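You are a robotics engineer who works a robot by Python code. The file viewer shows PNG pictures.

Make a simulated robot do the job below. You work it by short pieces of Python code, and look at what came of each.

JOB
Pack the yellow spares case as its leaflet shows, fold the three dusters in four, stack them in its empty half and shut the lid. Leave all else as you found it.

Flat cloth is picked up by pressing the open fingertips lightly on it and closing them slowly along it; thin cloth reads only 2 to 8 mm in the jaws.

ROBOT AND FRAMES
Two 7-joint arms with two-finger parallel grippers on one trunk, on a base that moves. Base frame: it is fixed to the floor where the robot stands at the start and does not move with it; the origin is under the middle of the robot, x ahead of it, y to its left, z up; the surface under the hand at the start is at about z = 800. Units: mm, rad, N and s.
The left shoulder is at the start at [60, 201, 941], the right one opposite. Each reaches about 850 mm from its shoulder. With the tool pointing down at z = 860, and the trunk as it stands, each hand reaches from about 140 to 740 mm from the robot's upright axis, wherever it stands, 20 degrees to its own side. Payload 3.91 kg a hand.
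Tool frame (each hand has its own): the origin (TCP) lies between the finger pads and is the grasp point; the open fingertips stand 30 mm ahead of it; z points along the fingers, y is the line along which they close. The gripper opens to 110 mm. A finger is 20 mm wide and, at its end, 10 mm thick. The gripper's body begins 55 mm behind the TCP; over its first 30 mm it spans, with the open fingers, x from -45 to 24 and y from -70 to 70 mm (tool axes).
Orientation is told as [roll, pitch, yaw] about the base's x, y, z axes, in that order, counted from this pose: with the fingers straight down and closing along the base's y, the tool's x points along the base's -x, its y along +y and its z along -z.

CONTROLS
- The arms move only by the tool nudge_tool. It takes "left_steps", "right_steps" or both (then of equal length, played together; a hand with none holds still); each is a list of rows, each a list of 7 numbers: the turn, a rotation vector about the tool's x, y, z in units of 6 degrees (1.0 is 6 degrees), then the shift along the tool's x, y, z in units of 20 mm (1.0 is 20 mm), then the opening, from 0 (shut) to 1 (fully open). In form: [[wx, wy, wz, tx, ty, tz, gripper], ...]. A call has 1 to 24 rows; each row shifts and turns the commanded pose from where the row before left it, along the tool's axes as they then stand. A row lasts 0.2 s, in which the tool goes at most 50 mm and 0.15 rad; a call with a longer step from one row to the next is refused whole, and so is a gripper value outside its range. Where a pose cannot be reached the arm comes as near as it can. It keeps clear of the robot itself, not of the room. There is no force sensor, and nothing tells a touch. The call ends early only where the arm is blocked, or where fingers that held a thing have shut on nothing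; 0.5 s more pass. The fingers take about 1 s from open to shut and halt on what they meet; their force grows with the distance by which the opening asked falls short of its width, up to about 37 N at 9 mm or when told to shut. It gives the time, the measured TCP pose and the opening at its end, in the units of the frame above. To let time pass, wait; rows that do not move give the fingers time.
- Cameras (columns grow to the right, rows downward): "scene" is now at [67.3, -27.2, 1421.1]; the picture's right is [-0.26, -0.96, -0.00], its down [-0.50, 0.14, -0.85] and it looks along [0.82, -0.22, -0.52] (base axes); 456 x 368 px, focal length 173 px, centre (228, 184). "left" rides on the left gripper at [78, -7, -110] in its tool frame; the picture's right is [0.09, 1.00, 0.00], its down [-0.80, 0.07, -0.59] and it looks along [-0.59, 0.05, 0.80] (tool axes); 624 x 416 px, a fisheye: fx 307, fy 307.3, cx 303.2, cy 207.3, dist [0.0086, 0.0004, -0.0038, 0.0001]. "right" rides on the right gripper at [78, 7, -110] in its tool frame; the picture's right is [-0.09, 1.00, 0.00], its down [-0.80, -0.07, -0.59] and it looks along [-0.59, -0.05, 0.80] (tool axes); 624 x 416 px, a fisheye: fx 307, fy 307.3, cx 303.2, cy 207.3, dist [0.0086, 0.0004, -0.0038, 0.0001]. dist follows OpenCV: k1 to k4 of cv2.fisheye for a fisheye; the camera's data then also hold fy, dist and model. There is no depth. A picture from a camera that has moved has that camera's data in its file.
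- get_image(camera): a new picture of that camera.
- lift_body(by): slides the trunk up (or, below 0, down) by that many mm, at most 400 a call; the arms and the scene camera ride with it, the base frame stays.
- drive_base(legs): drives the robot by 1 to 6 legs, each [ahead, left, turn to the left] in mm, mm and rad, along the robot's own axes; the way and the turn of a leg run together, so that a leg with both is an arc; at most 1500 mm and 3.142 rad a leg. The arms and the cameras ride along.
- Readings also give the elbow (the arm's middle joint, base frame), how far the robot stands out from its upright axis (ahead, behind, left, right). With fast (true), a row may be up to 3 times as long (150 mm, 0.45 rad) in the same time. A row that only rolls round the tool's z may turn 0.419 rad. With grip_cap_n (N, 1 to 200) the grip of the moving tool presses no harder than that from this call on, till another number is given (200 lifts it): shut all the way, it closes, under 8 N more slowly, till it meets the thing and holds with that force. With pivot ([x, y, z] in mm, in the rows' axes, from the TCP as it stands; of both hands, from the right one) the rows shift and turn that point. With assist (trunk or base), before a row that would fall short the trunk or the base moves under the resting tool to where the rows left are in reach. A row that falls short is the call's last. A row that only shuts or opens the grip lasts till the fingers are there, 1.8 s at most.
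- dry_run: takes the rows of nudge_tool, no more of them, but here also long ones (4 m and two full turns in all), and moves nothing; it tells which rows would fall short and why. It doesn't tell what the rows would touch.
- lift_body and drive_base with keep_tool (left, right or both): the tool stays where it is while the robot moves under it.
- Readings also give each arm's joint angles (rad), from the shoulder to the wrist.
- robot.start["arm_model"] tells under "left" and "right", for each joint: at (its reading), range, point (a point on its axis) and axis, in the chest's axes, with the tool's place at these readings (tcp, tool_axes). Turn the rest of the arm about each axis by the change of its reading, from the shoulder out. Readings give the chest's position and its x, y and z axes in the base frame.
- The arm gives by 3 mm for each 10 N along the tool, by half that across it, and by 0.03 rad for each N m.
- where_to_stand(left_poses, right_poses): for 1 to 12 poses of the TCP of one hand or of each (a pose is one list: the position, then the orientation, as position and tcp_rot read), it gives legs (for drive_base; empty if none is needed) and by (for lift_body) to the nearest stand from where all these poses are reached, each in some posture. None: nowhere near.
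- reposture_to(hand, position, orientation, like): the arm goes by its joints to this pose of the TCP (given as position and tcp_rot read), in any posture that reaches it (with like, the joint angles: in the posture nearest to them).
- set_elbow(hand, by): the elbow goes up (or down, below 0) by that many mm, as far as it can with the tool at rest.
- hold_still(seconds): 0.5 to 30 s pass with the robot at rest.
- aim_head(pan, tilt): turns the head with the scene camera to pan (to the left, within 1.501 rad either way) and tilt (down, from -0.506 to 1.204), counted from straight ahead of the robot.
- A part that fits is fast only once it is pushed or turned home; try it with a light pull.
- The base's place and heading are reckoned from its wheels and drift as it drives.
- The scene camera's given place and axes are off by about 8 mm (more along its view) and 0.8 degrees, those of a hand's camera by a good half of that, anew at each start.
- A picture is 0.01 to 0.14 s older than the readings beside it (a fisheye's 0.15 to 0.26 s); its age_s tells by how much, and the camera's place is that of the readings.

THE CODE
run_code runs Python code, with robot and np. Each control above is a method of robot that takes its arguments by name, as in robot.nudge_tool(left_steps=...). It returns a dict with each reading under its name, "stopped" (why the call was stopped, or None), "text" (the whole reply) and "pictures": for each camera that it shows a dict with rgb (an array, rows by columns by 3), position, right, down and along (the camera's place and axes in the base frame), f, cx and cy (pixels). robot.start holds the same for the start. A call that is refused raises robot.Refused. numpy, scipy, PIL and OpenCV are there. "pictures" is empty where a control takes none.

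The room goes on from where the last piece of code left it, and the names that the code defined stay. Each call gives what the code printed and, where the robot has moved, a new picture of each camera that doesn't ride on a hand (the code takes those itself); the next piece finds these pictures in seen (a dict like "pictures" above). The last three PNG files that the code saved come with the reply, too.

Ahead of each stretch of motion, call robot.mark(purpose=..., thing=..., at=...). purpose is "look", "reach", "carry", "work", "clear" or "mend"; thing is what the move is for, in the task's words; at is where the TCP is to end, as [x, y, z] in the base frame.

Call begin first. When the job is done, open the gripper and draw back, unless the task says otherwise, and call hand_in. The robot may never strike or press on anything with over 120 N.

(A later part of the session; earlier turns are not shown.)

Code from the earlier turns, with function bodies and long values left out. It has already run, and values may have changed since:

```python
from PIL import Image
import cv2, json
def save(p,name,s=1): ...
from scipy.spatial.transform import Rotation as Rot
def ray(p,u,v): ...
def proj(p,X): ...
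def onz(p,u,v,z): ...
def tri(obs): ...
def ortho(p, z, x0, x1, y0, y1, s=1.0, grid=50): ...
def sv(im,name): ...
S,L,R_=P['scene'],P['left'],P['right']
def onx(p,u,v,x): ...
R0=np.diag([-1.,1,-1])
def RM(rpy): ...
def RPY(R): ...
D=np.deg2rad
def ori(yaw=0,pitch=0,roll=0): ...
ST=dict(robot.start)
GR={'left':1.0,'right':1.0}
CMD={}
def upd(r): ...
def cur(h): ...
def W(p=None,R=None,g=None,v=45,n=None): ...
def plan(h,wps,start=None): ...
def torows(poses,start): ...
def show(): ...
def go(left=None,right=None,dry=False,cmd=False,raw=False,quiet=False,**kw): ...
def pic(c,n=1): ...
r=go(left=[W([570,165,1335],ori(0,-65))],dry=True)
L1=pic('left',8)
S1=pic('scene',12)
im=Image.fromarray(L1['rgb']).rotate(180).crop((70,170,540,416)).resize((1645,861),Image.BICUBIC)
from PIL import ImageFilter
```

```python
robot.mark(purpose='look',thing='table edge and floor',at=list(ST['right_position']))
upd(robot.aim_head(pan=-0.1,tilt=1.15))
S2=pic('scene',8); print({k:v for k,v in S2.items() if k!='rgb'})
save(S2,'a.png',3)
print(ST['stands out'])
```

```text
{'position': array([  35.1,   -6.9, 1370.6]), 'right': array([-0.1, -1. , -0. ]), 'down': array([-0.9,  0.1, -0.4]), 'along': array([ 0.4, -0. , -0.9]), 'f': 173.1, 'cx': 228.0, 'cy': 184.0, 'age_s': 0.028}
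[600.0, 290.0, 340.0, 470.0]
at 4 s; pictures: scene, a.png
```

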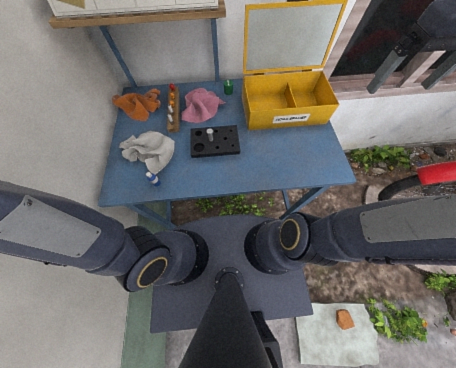

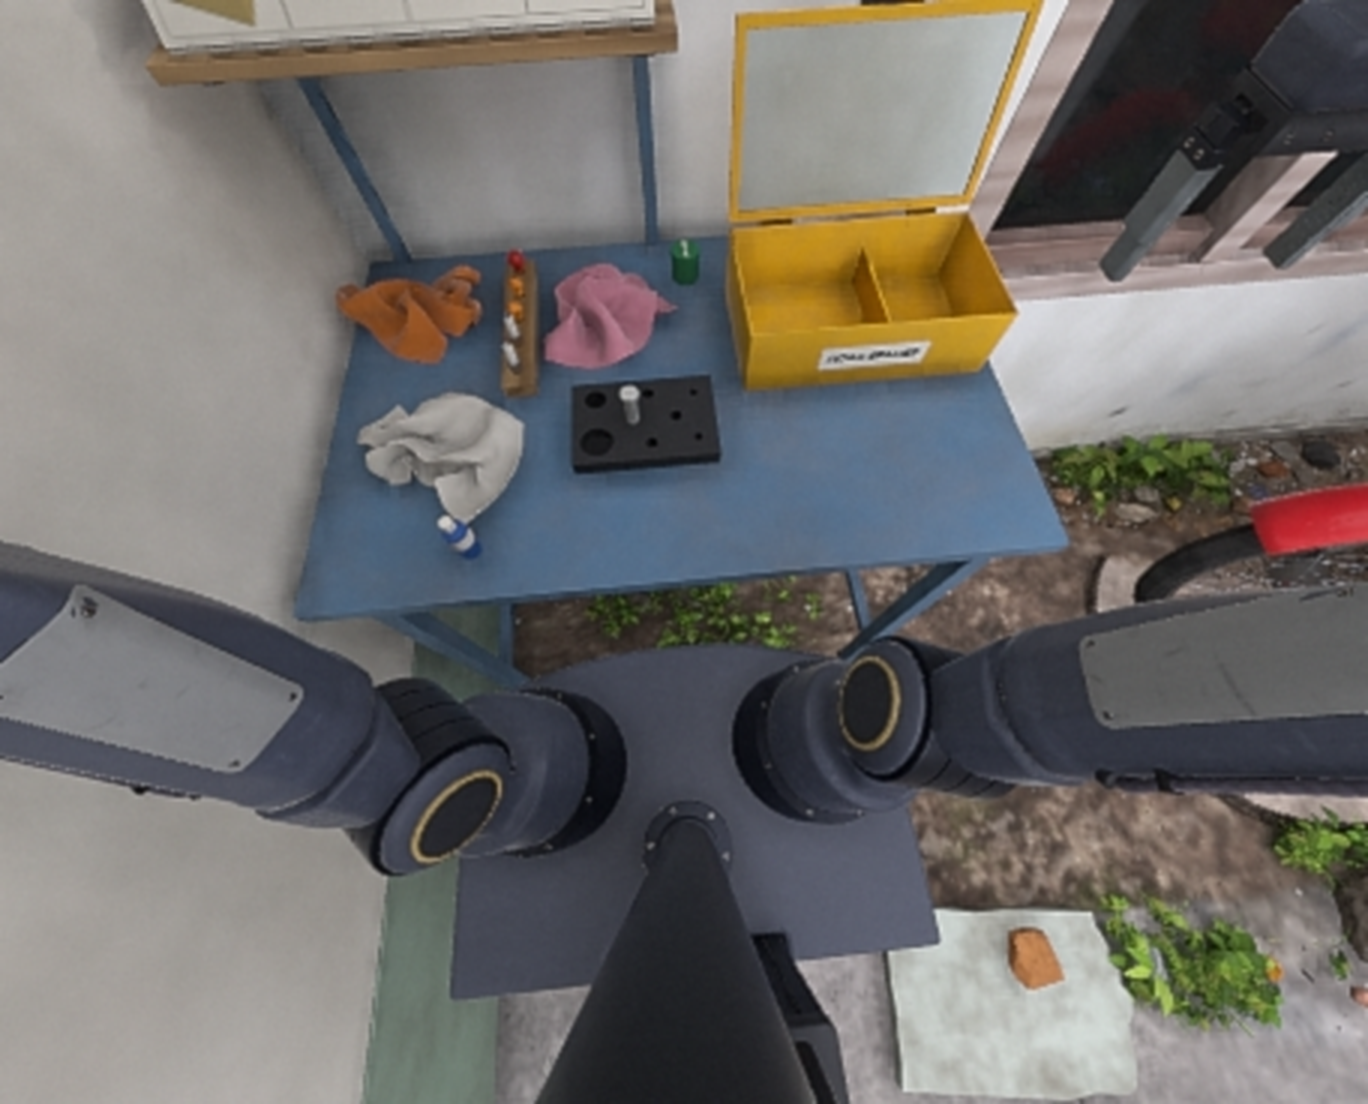

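```python
for z in (760,790):
    print(z,[onz(S2,u/3,v/3,z) for u,v in [(700,645),(600,655),(530,680),(810,655),(452,997),(938,943)]])
print('table',[onz(S2,u/3,v/3,800) for u,v in [(297,615),(1066,545),(370,263),(728,237)]])
print('leg feet',[onz(S2,u/3,v/3,0) for u,v in [(520,685),(845,655)]])
print('shelf R top',tri([(S2,677/3,33/3),(S1,40+1253/8,80+712/8)]),'bot',tri([(S2,676/3,50/3),(S1,40+1254/8,80+741/8)]))
print('shelf L top',tri([(S2,147/3,66/3),(S1,40+45/8,80+860/8),(L,1162/2,648/2)]),'bot',tri([(S2,158/3,84/3),(S1,40+58/8,80+888/8)]))
print('shelf R top',tri([(S2,677/3,33/3),(S1,40+1253/8,80+712/8),(R_,624-440/6,416-335/6)]),tri([(S2,676/3,50/3),(S1,40+1254/8,80+741/8),(R_,624-470/6,416-380/6)]))
sv(ortho(S2,800,-200,900,-600,600,1.0),'a.png')
```

```text
760 [array([182.5, -40.5, 760. ]), array([182.2,  78.5, 760. ]), array([161.1, 160.3, 760. ]), array([ 157.7, -168.6,  760. ]), array([-125.2,  226.5,  760. ]), array([-129.6, -236.4,  760. ])]
790 [array([175.2, -38.8, 790. ]), array([175. ,  74.3, 790. ]), array([154.9, 152.1, 790. ]), array([ 151.7, -160.6,  790. ]), array([-117.3,  215. ,  790. ]), array([-121.5, -225.1,  790. ])]
table [array([252.8, 415.5, 800. ]), array([ 250.9, -492.3,  800. ]), array([839.6, 417.5, 800. ]), array([ 844.6, -159.8,  800. ])]
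leg feet [array([307.5, 393.9,   0. ]), array([ 301.1, -462.2,    0. ])]
shelf R top (array([ 681.2,  -65.9, 1120.3]), [1.6, 1.6]) bot (array([ 653. ,  -62.7, 1119.3]), [2.0, 2.0])
shelf L top (array([ 627.4,  386. , 1138.8]), [1.7, 4.7, 3.3]) bot (array([ 690.1,  431.1, 1099.2]), [0.8, 0.8])
shelf R top (array([ 641. ,  -62.7, 1138.2]), [2.7, 2.5, 0.5]) (array([ 645.5,  -62.1, 1122.7]), [2.0, 2.0, 0.1])
at 4 s; pictures: a.png
```

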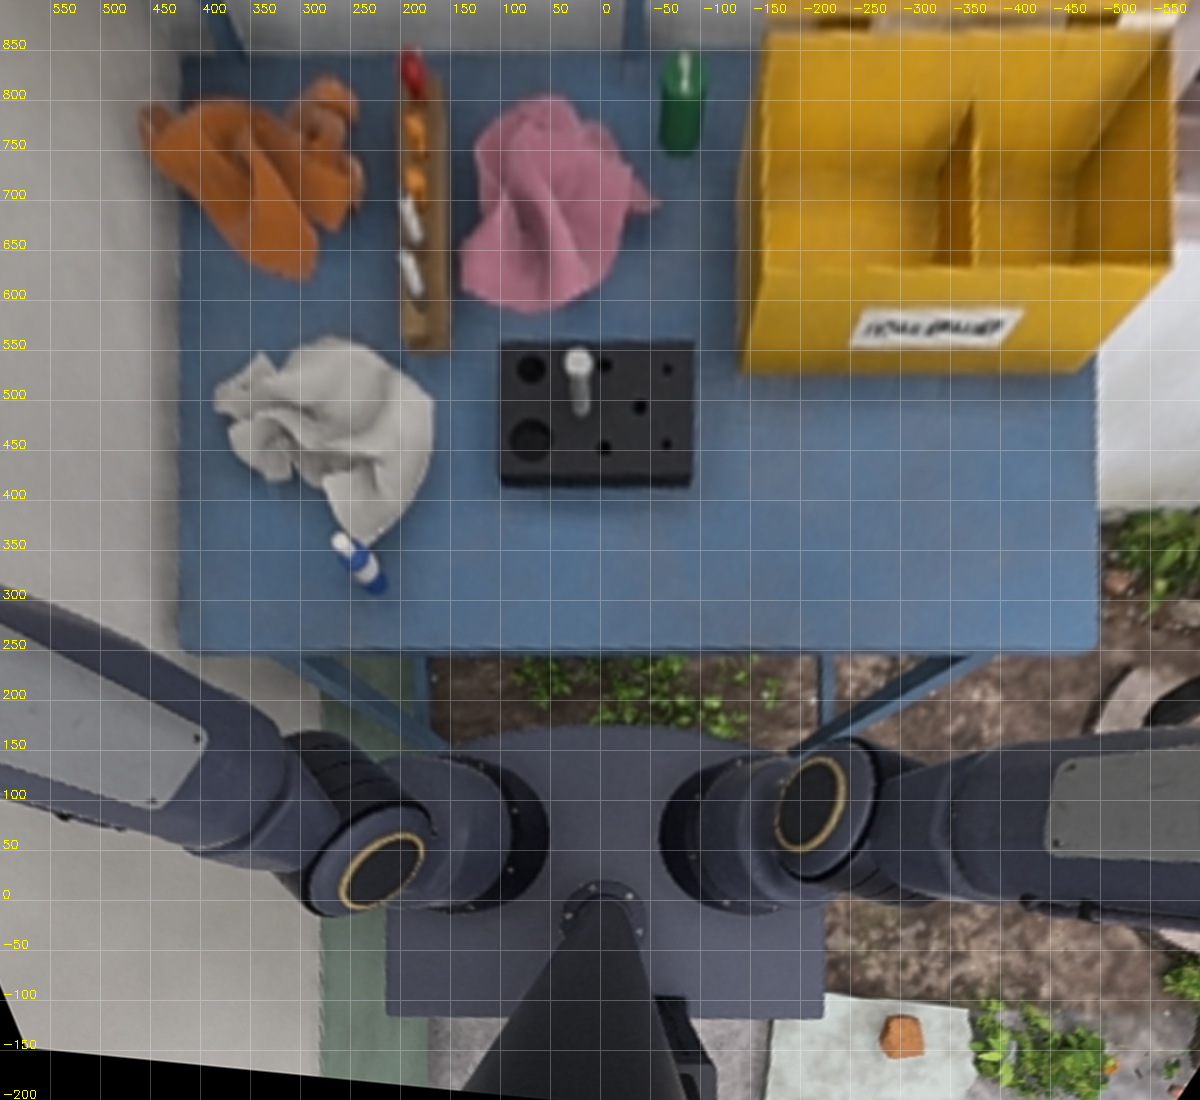

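```python
robot.mark(purpose='clear',thing='leaflet',at=[450,10,1320])
go(left=[W([450,10,1320],ori(-20,-50),n=6)])
print(ST['stands out'])
robot.mark(purpose='reach',thing='foam insert',at=[464,-240,1213])
upd(robot.lift_body(by=70))
r=upd(robot.drive_base(legs=[[17,23,0.35]])); print(r['stopped']); show()
upd(robot.aim_head(pan=-0.47,tilt=0.85))
S3=pic('scene',8); save(S3,'a.png',3)
R1=pic('right',4); Image.fromarray(R1['rgb']).rotate(180).resize((1248,832),Image.LANCZOS).save('b.png')
L2=pic('left',4); Image.fromarray(L2['rgb']).rotate(180).resize((1248,832),Image.LANCZOS).save('c.png')
```

```text
rows 6
left [ 449.8   11.2 1320.4] [  0.1 -50.1 -20. ] w 109.8 elbow [120.0, 244.0, 1271.0] q [-0.888, 0.283, 0.019, 0.93, -0.604, 1.374, 0.354]
right [ 328.6 -396.1 1143.1] [0.1 0.2 0. ] w 109.8 elbow [40.0, -313.0, 1259.0] q [0.232, -0.059, 0.068, 1.262, -0.356, 1.864, -0.279]
t 6.1 base [1.2, -0.5, 0.0] chest [1.0, -0.6, 940.7]
[500.0, 290.0, 320.0, 470.0]
stopped in leg 1: the robot was blocked (the scanner: something stands in the base's way); the commanded pose is now the measured one
left [ 441.8  144.8 1390.4] [  0.1 -50.1  -5. ] w 109.8 elbow [62.0, 284.0, 1341.0] q [-0.897, 0.283, 0.005, 0.93, -0.599, 1.372, 0.353]
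right [ 429.5 -280.  1212.8] [ 0.1  0.2 14.9] w 109.8 elbow [130.0, -274.0, 1329.0] q [0.225, -0.061, 0.061, 1.264, -0.356, 1.862, -0.279]
t 12.4 base [10.6, 18.7, 0.265] chest [11.4, 17.7, 1010.7]
at 14 s; pictures: scene, a.png, b.png, c.png
```

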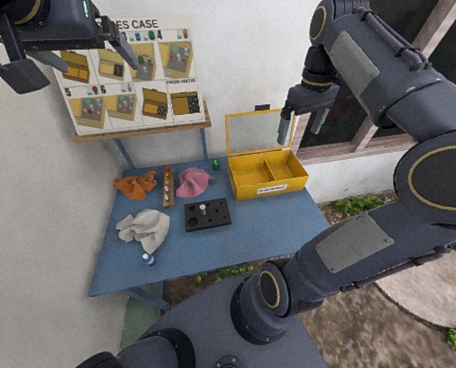

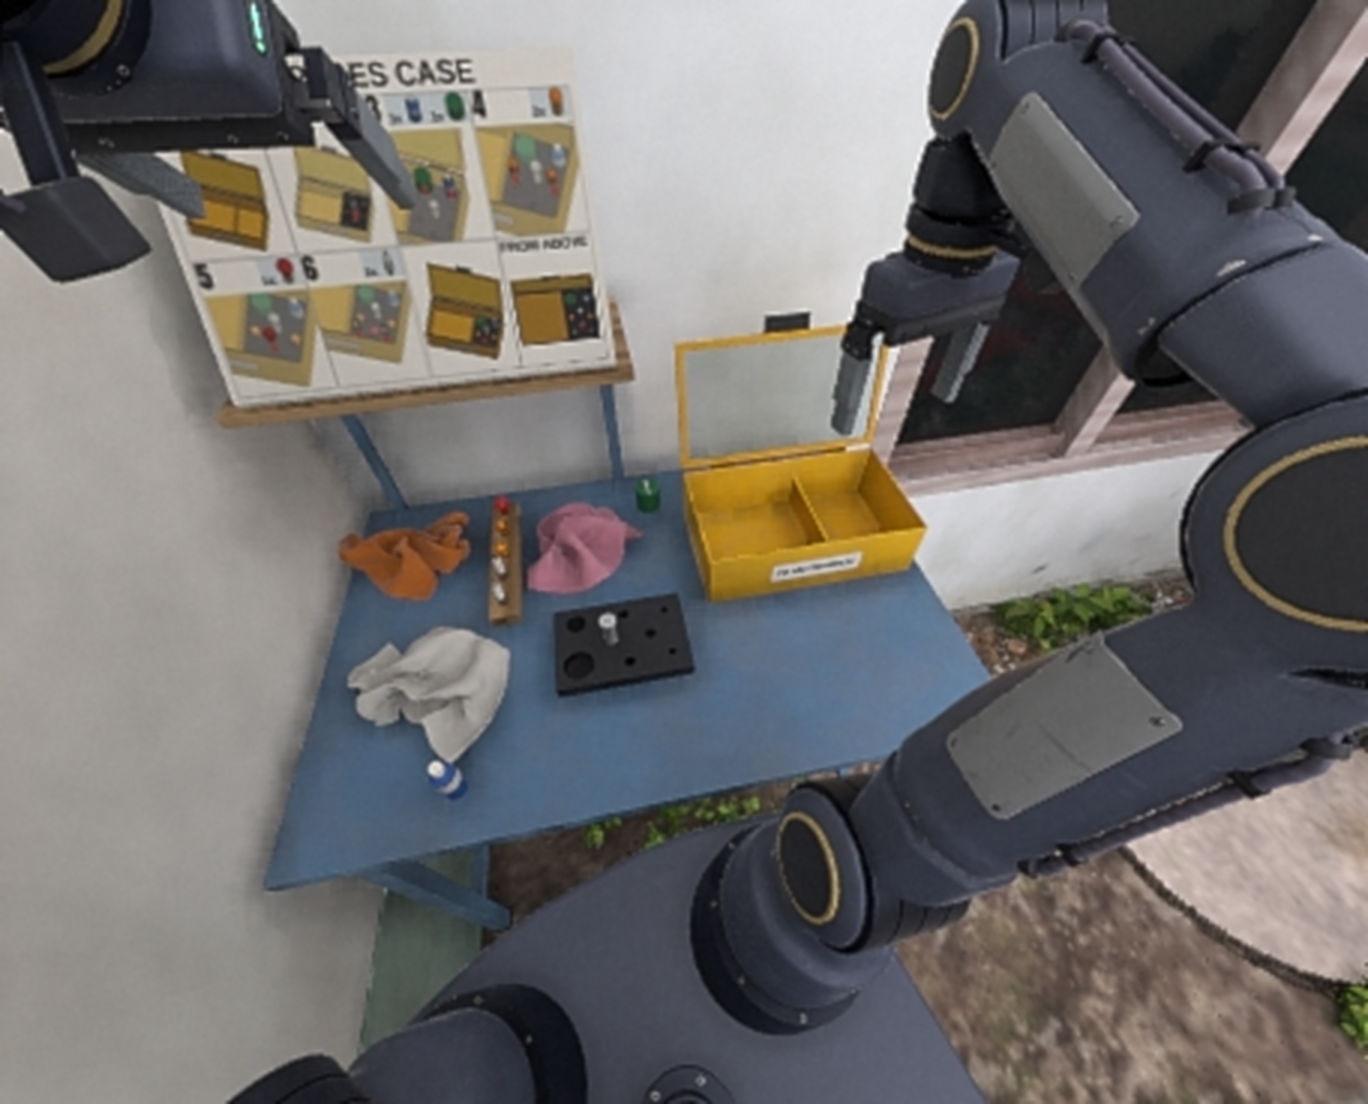

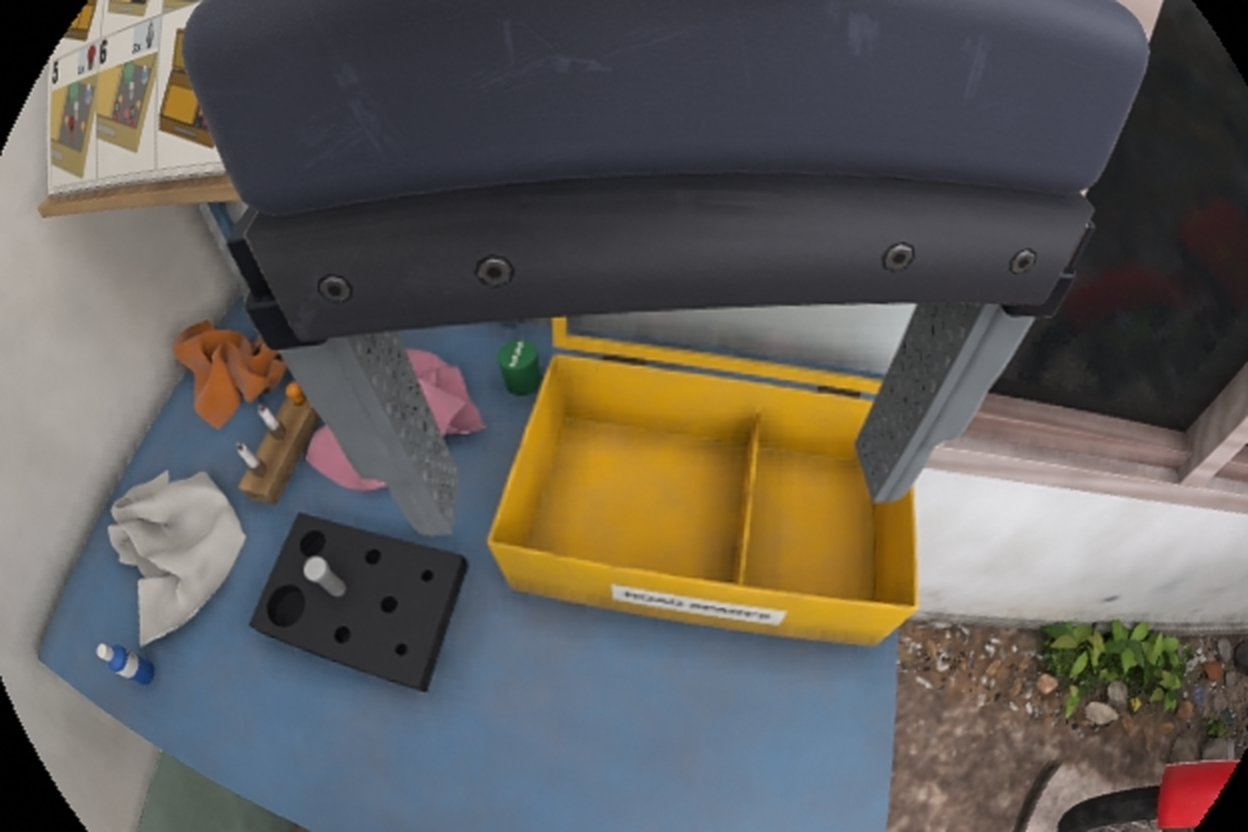

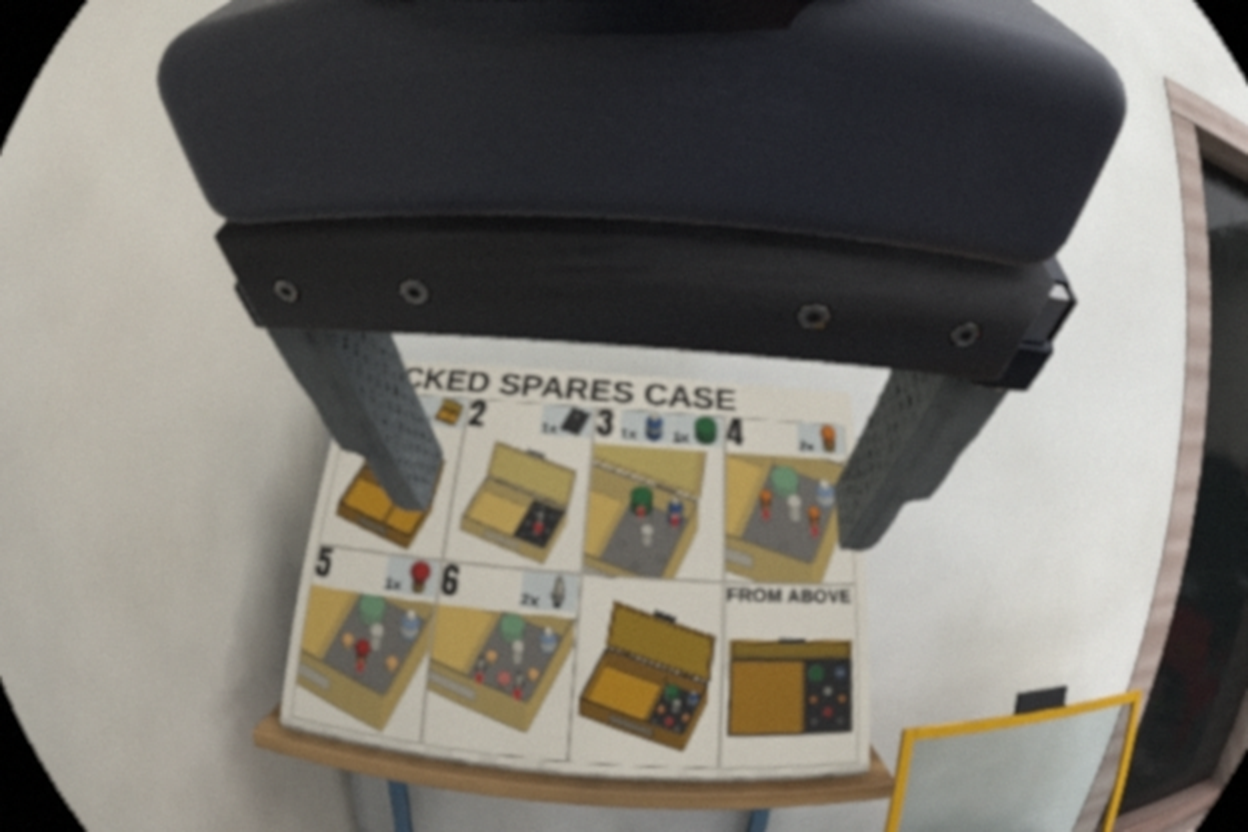

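```python
def dry1(h,p,R):
    s=cur(h); rows=torows([(np.array(p,float),R,1.0)],s)
    print(p,robot.dry_run(**{h+'_steps':rows})['text'])
dry1('right',[640,-402,965],ori(0))
dry1('right',[690,-440,960],ori(0,-10))
dry1('right',[690,-440,960],ori(0,0))
dry1('right',[787,186,862],ori(25,-30))
dry1('right',[787,186,862],ori(25,-35))
dry1('right',[765,-75,850],ori(10,-15))
go(right=[W([472,18,1010],ori(90),g=0.6)],dry=True)
```

```text
[640, -402, 965] every row is in reach
[690, -440, 960] every row is in reach
[690, -440, 960] every row is in reach
[787, 186, 862] every row is in reach
[787, 186, 862] every row is in reach
[765, -75, 850] every row is in reach
rows 10 every row is in reach
at 14 s; pictures: scene
```

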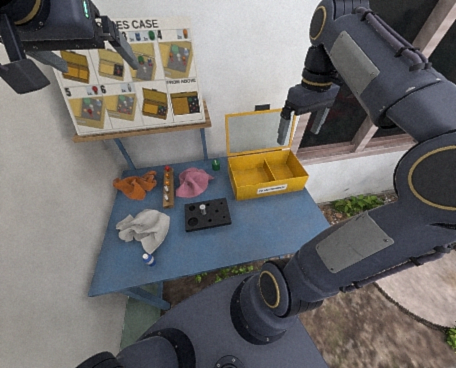

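```python
robot.mark(purpose='reach',thing='foam insert',at=[474,20,858])
go(right=[W([472,15,980],ori(90),g=0.6,n=11)])
R2=pic('right',4)
def rs(p,name,s=2): Image.fromarray(p['rgb']).rotate(180).resize((624*s,416*s),Image.LANCZOS).save(name)
rs(R2,'a.png')
```

```text
rows 11
left [ 441.6  145.4 1390.4] [  0.1 -50.2  -5. ] w 109.8 elbow [62.0, 284.0, 1341.0] q [-0.899, 0.281, 0.005, 0.932, -0.6, 1.374, 0.354]
right [470.9  15.8 981.3] [ 0.1  0.2 90.1] w 66.1 elbow [288.0, -211.0, 1300.0] q [-0.091, 0.459, 0.333, 1.7, -0.506, 1.203, -0.675]
t 17.0 base [10.6, 18.7, 0.265] chest [11.8, 18.3, 1010.7]
at 17 s; pictures: scene, a.png
```

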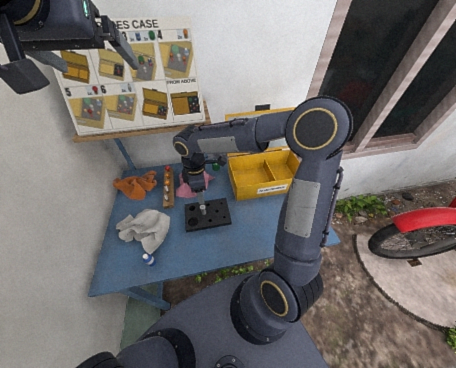

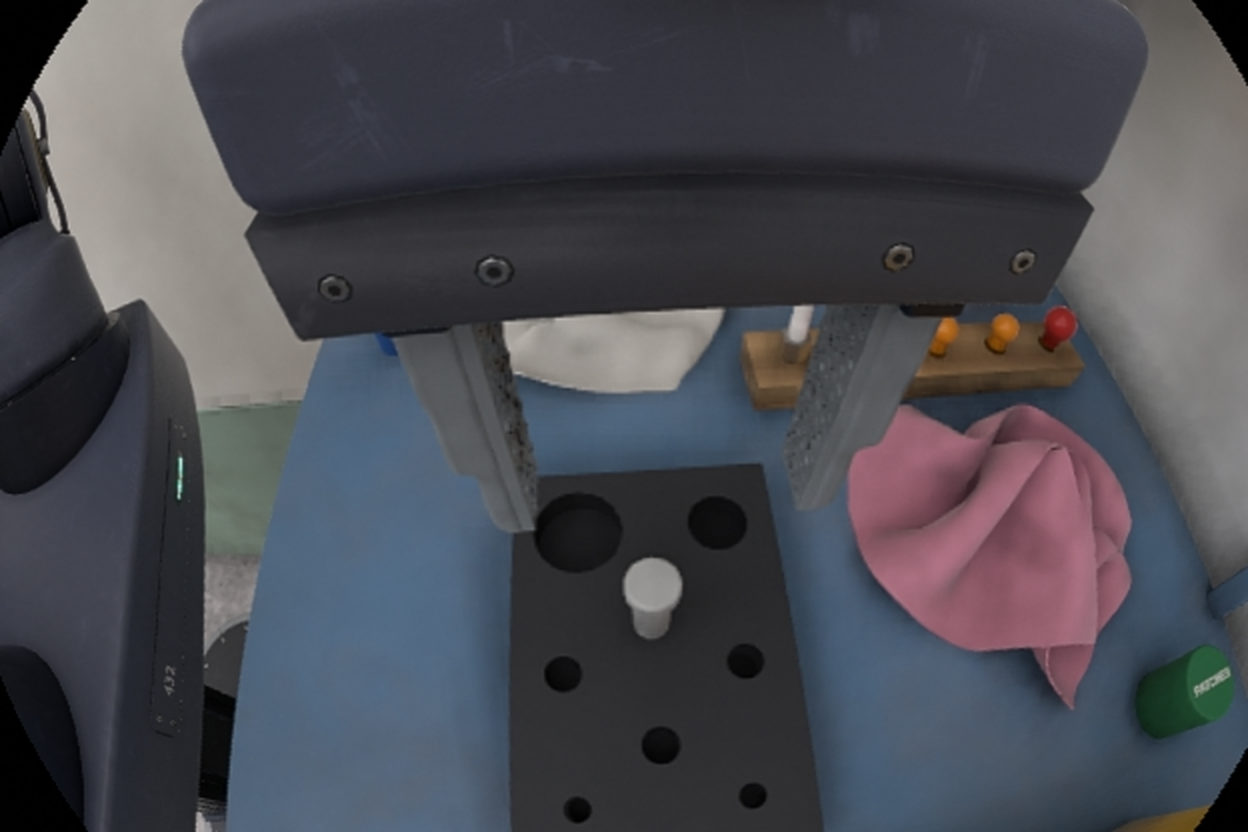

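```python
from scipy.optimize import least_squares
from scipy import ndimage as ndi
def ob(x,y,s=2): return (623.5-x/s,415.5-y/s)
def sample(p,X,img=None):
    uv=proj(p,X); g=p['rgb'].astype(float).mean(2) if img is None else img
    return ndi.map_coordinates(g,[uv[...,1],uv[...,0]],order=1,mode='nearest')
def fitcirc(p,c,r,z,span=4.0,sign=1,img=None,arc=None):
    c=np.array(c[:2],float)
    for it in range(4):
        th=np.linspace(0,2*np.pi,48,endpoint=False) if arc is None else np.linspace(arc[0],arc[1],36)
        rr=np.arange(max(1,r-span),r+span,0.1)
        X=np.stack([c[0]+np.outer(np.cos(th),rr),c[1]+np.outer(np.sin(th),rr),np.full((len(th),len(rr)),z)],-1)
        g=ndi.gaussian_filter1d(sample(p,X,img),5,axis=1,order=1,mode='nearest')*sign
        k=g.argmax(1); w=g.max(1); pts=X[np.arange(len(th)),k,:2]
        s=least_squares(lambda q:(np.linalg.norm(pts-q[:2],axis=1)-q[2]),[*c,r],loss='soft_l1',f_scale=0.4)
        c,r=s.x[:2],s.x[2]
    return c,r,float(np.std(s.fun))
for nm,p in (('R_',R_),('R1',R1),('R2',R2)):
    im=ortho(p,822,395,560,-105,125,4,grid=10)
    im=np.clip(im.astype(float)*2.2,0,255).astype(np.uint8); sv(im,nm+'.png')
```

```text
at 17 s; pictures: R_.png, R1.png, R2.png
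```

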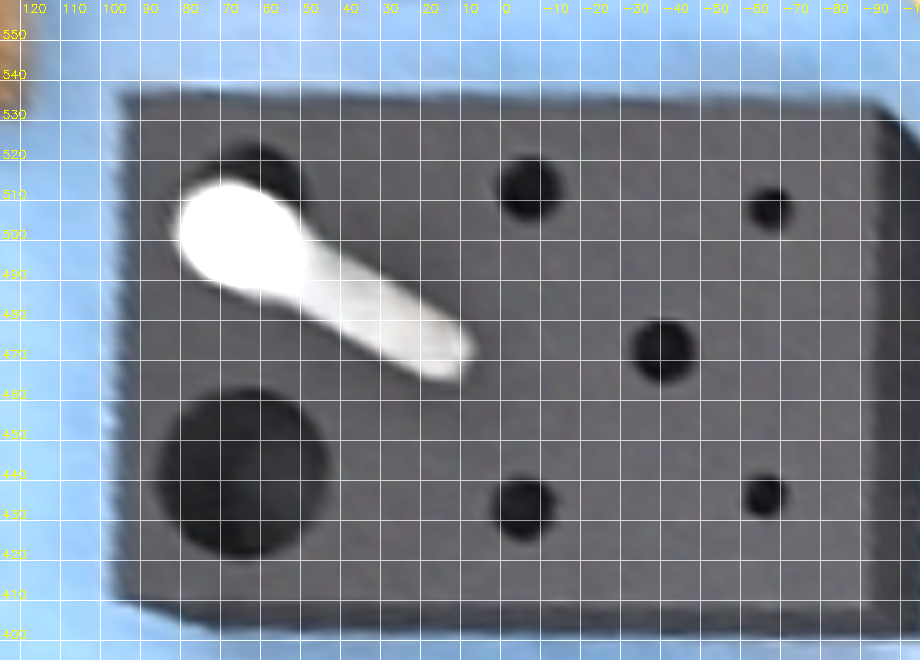

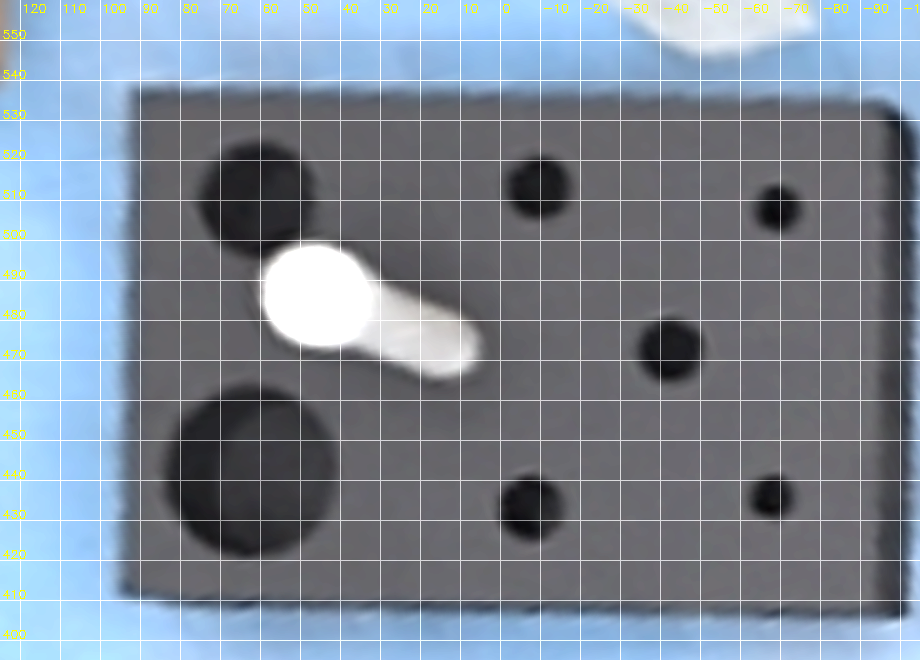

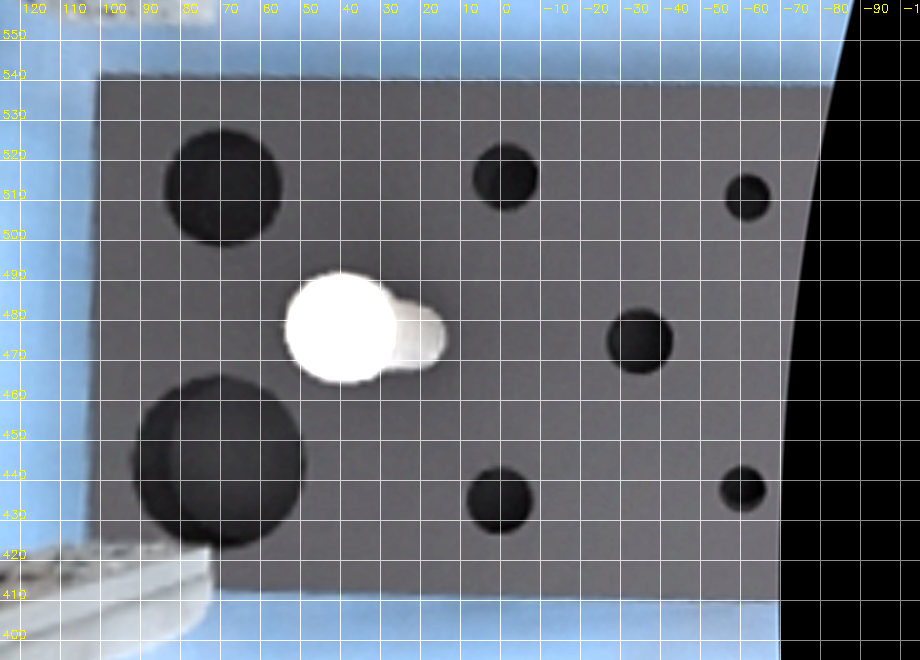

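```python
def camR(p): return np.stack([p['right'],p['down'],p['along']],1)
p0,Rr=cur('right')
MOUNT={}
MOUNT['right']=(Rr.T@(R2['position']-p0),Rr.T@camR(R2)); print(MOUNT['right'][0],np.round(MOUNT['right'][1],4).tolist())
p0,Rr=cur('left'); L2b=pic('left',6)
MOUNT['left']=(Rr.T@(L2b['position']-p0),Rr.T@camR(L2b)); print(MOUNT['left'][0],np.round(MOUNT['left'][1],4).tolist())
def toolcam(h,p,c=None):
    t,R=MOUNT[h]
    if c is not None:
        t=t+R@c[:3]; R=R@Rot.from_rotvec(c[3:6]).as_matrix()
    q=dict(p); q.update(position=t,right=R[:,0],down=R[:,1],along=R[:,2]); return q
def zoom(p,x0,y0,x1,y1,s=8,pts=None,gain=1.0,rot=True,step=10):
    # coordinates: 1x rotated picture (hand cameras) or plain picture (scene), edge based
    H,Wd=p['rgb'].shape[:2]
    im=Image.fromarray(np.clip(p['rgb'].astype(float)*gain,0,255).astype(np.uint8))
    if rot: im=im.rotate(180)
    im=np.array(im.crop((x0,y0,x1,y1)).resize(((x1-x0)*s,(y1-y0)*s),Image.BICUBIC))
    for x in range(int(np.ceil(x0/step))*step,x1,step):
        cv2.line(im,((x-x0)*s,0),((x-x0)*s,8),(255,255,0),1); cv2.putText(im,str(x),((x-x0)*s+1,20),cv2.FONT_HERSHEY_SIMPLEX,0.38,(255,255,0),1)
    for y in range(int(np.ceil(y0/step))*step,y1,step):
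        cv2.line(im,(0,(y-y0)*s),(8,(y-y0)*s),(255,255,0),1); cv2.putText(im,str(y),(10,(y-y0)*s+4),cv2.FONT_HERSHEY_SIMPLEX,0.38,(255,255,0),1)
    if pts is not None:
        for u,v in np.array(pts).reshape(-1,2):
            x,y=((Wd-.5-u,H-.5-v) if rot else (u+.5,v+.5))
            cv2.circle(im,(int(round((x-x0)*s)),int(round((y-y0)*s))),2,(255,0,0),-1)
    return im
def fpts(w):
    o=[]
    for sg in(1,-1):
        o+=[[10,sg*w/2,30],[10,sg*(w/2+10),30],[-10,sg*w/2,30],[10,sg*w/2,0],[-10,sg*w/2,0],[10,sg*w/2,-30],[-10,sg*w/2,-30]]
    return np.array(o,float)
q=toolcam('right',R2)
a=zoom(R2,190,150,290,280,7,proj(q,fpts(66.1))); b=zoom(R2,380,150,480,280,7,proj(q,fpts(66.1)))
sv(np.hstack([a,b]),'a.png')
a=zoom(R1,140,150,240,280,7,proj(q,fpts(109.8))); b=zoom(R1,420,150,520,280,7,proj(q,fpts(109.8)))
sv(np.hstack([a,b]),'b.png')
```

```text
[  77.2    6.9 -111. ] [[-0.0881, -0.8005, -0.5929], [0.9961, -0.0711, -0.052], [-0.0006, -0.5952, 0.8035]]
[  77.3   -6.1 -109. ] [[0.0882, -0.8018, -0.5911], [0.9961, 0.0705, 0.0528], [-0.0006, -0.5935, 0.8048]]
at 17 s; pictures: a.png, b.png
```

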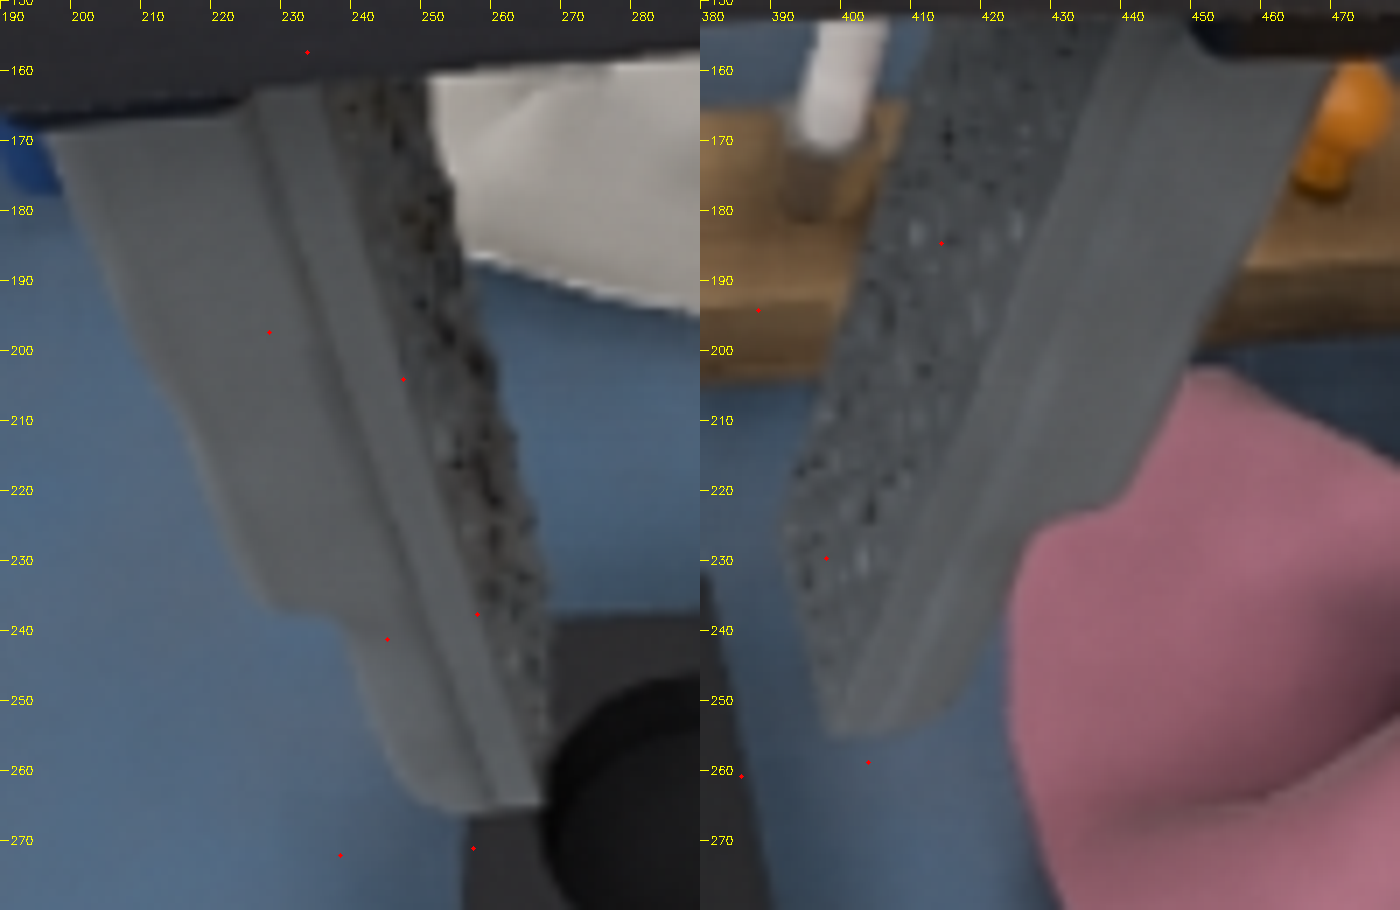

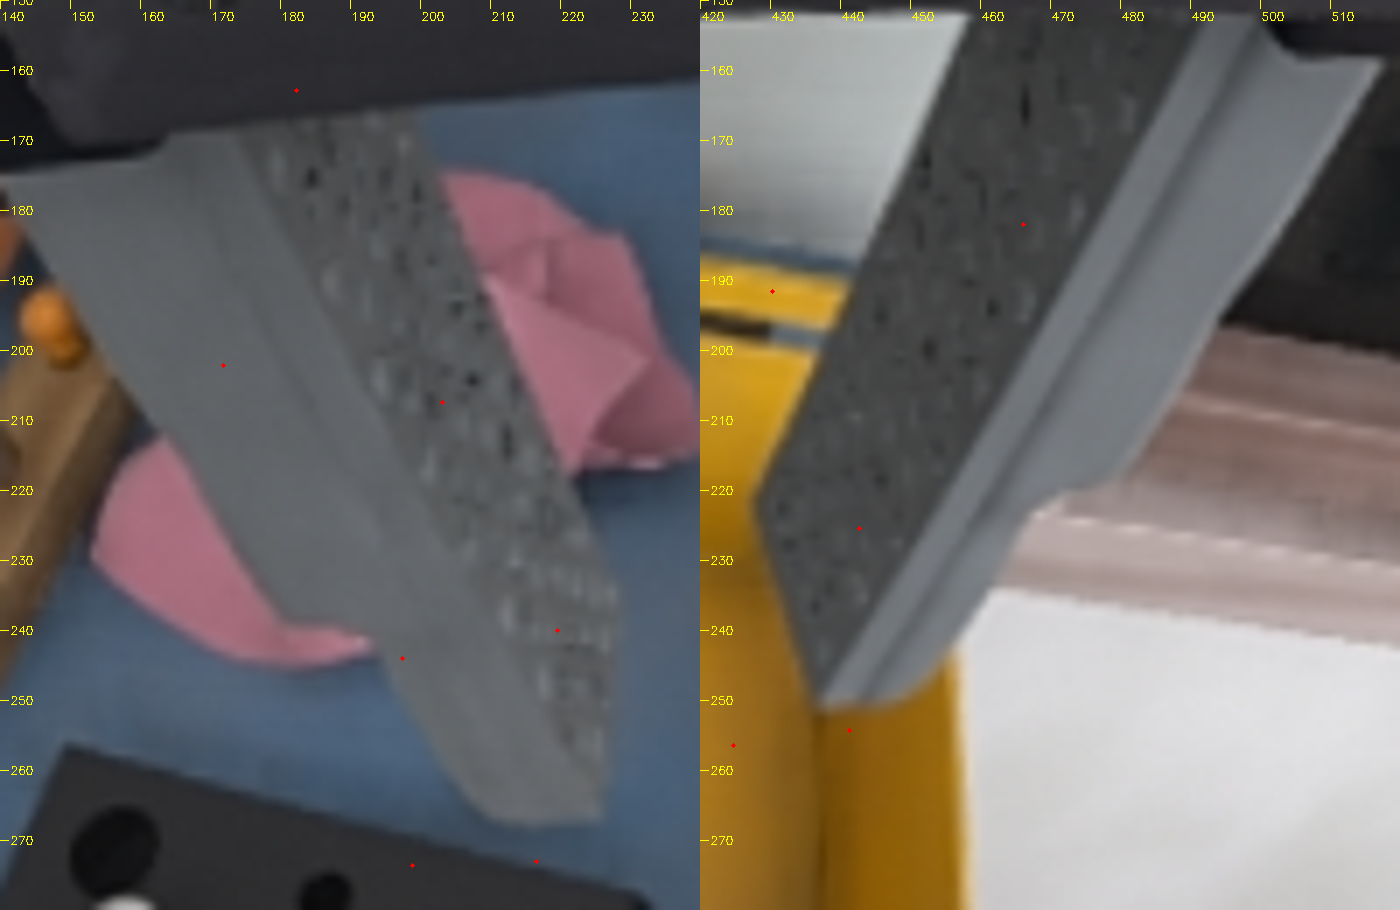

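```python
r=robot.get_image(camera='right'); print(r.keys()); print(r['text'])
sv(zoom(R1,235,150,475,330,6),'a.png')
sv(zoom(R_,130,145,370,255,6),'b.png')
sv(zoom(R2,360,140,624,380,5),'c.png')
```

```text
dict_keys(['stopped', 'text', 'taken', 'pictures'])
taken
at 17 s; pictures: a.png, b.png, c.png
```

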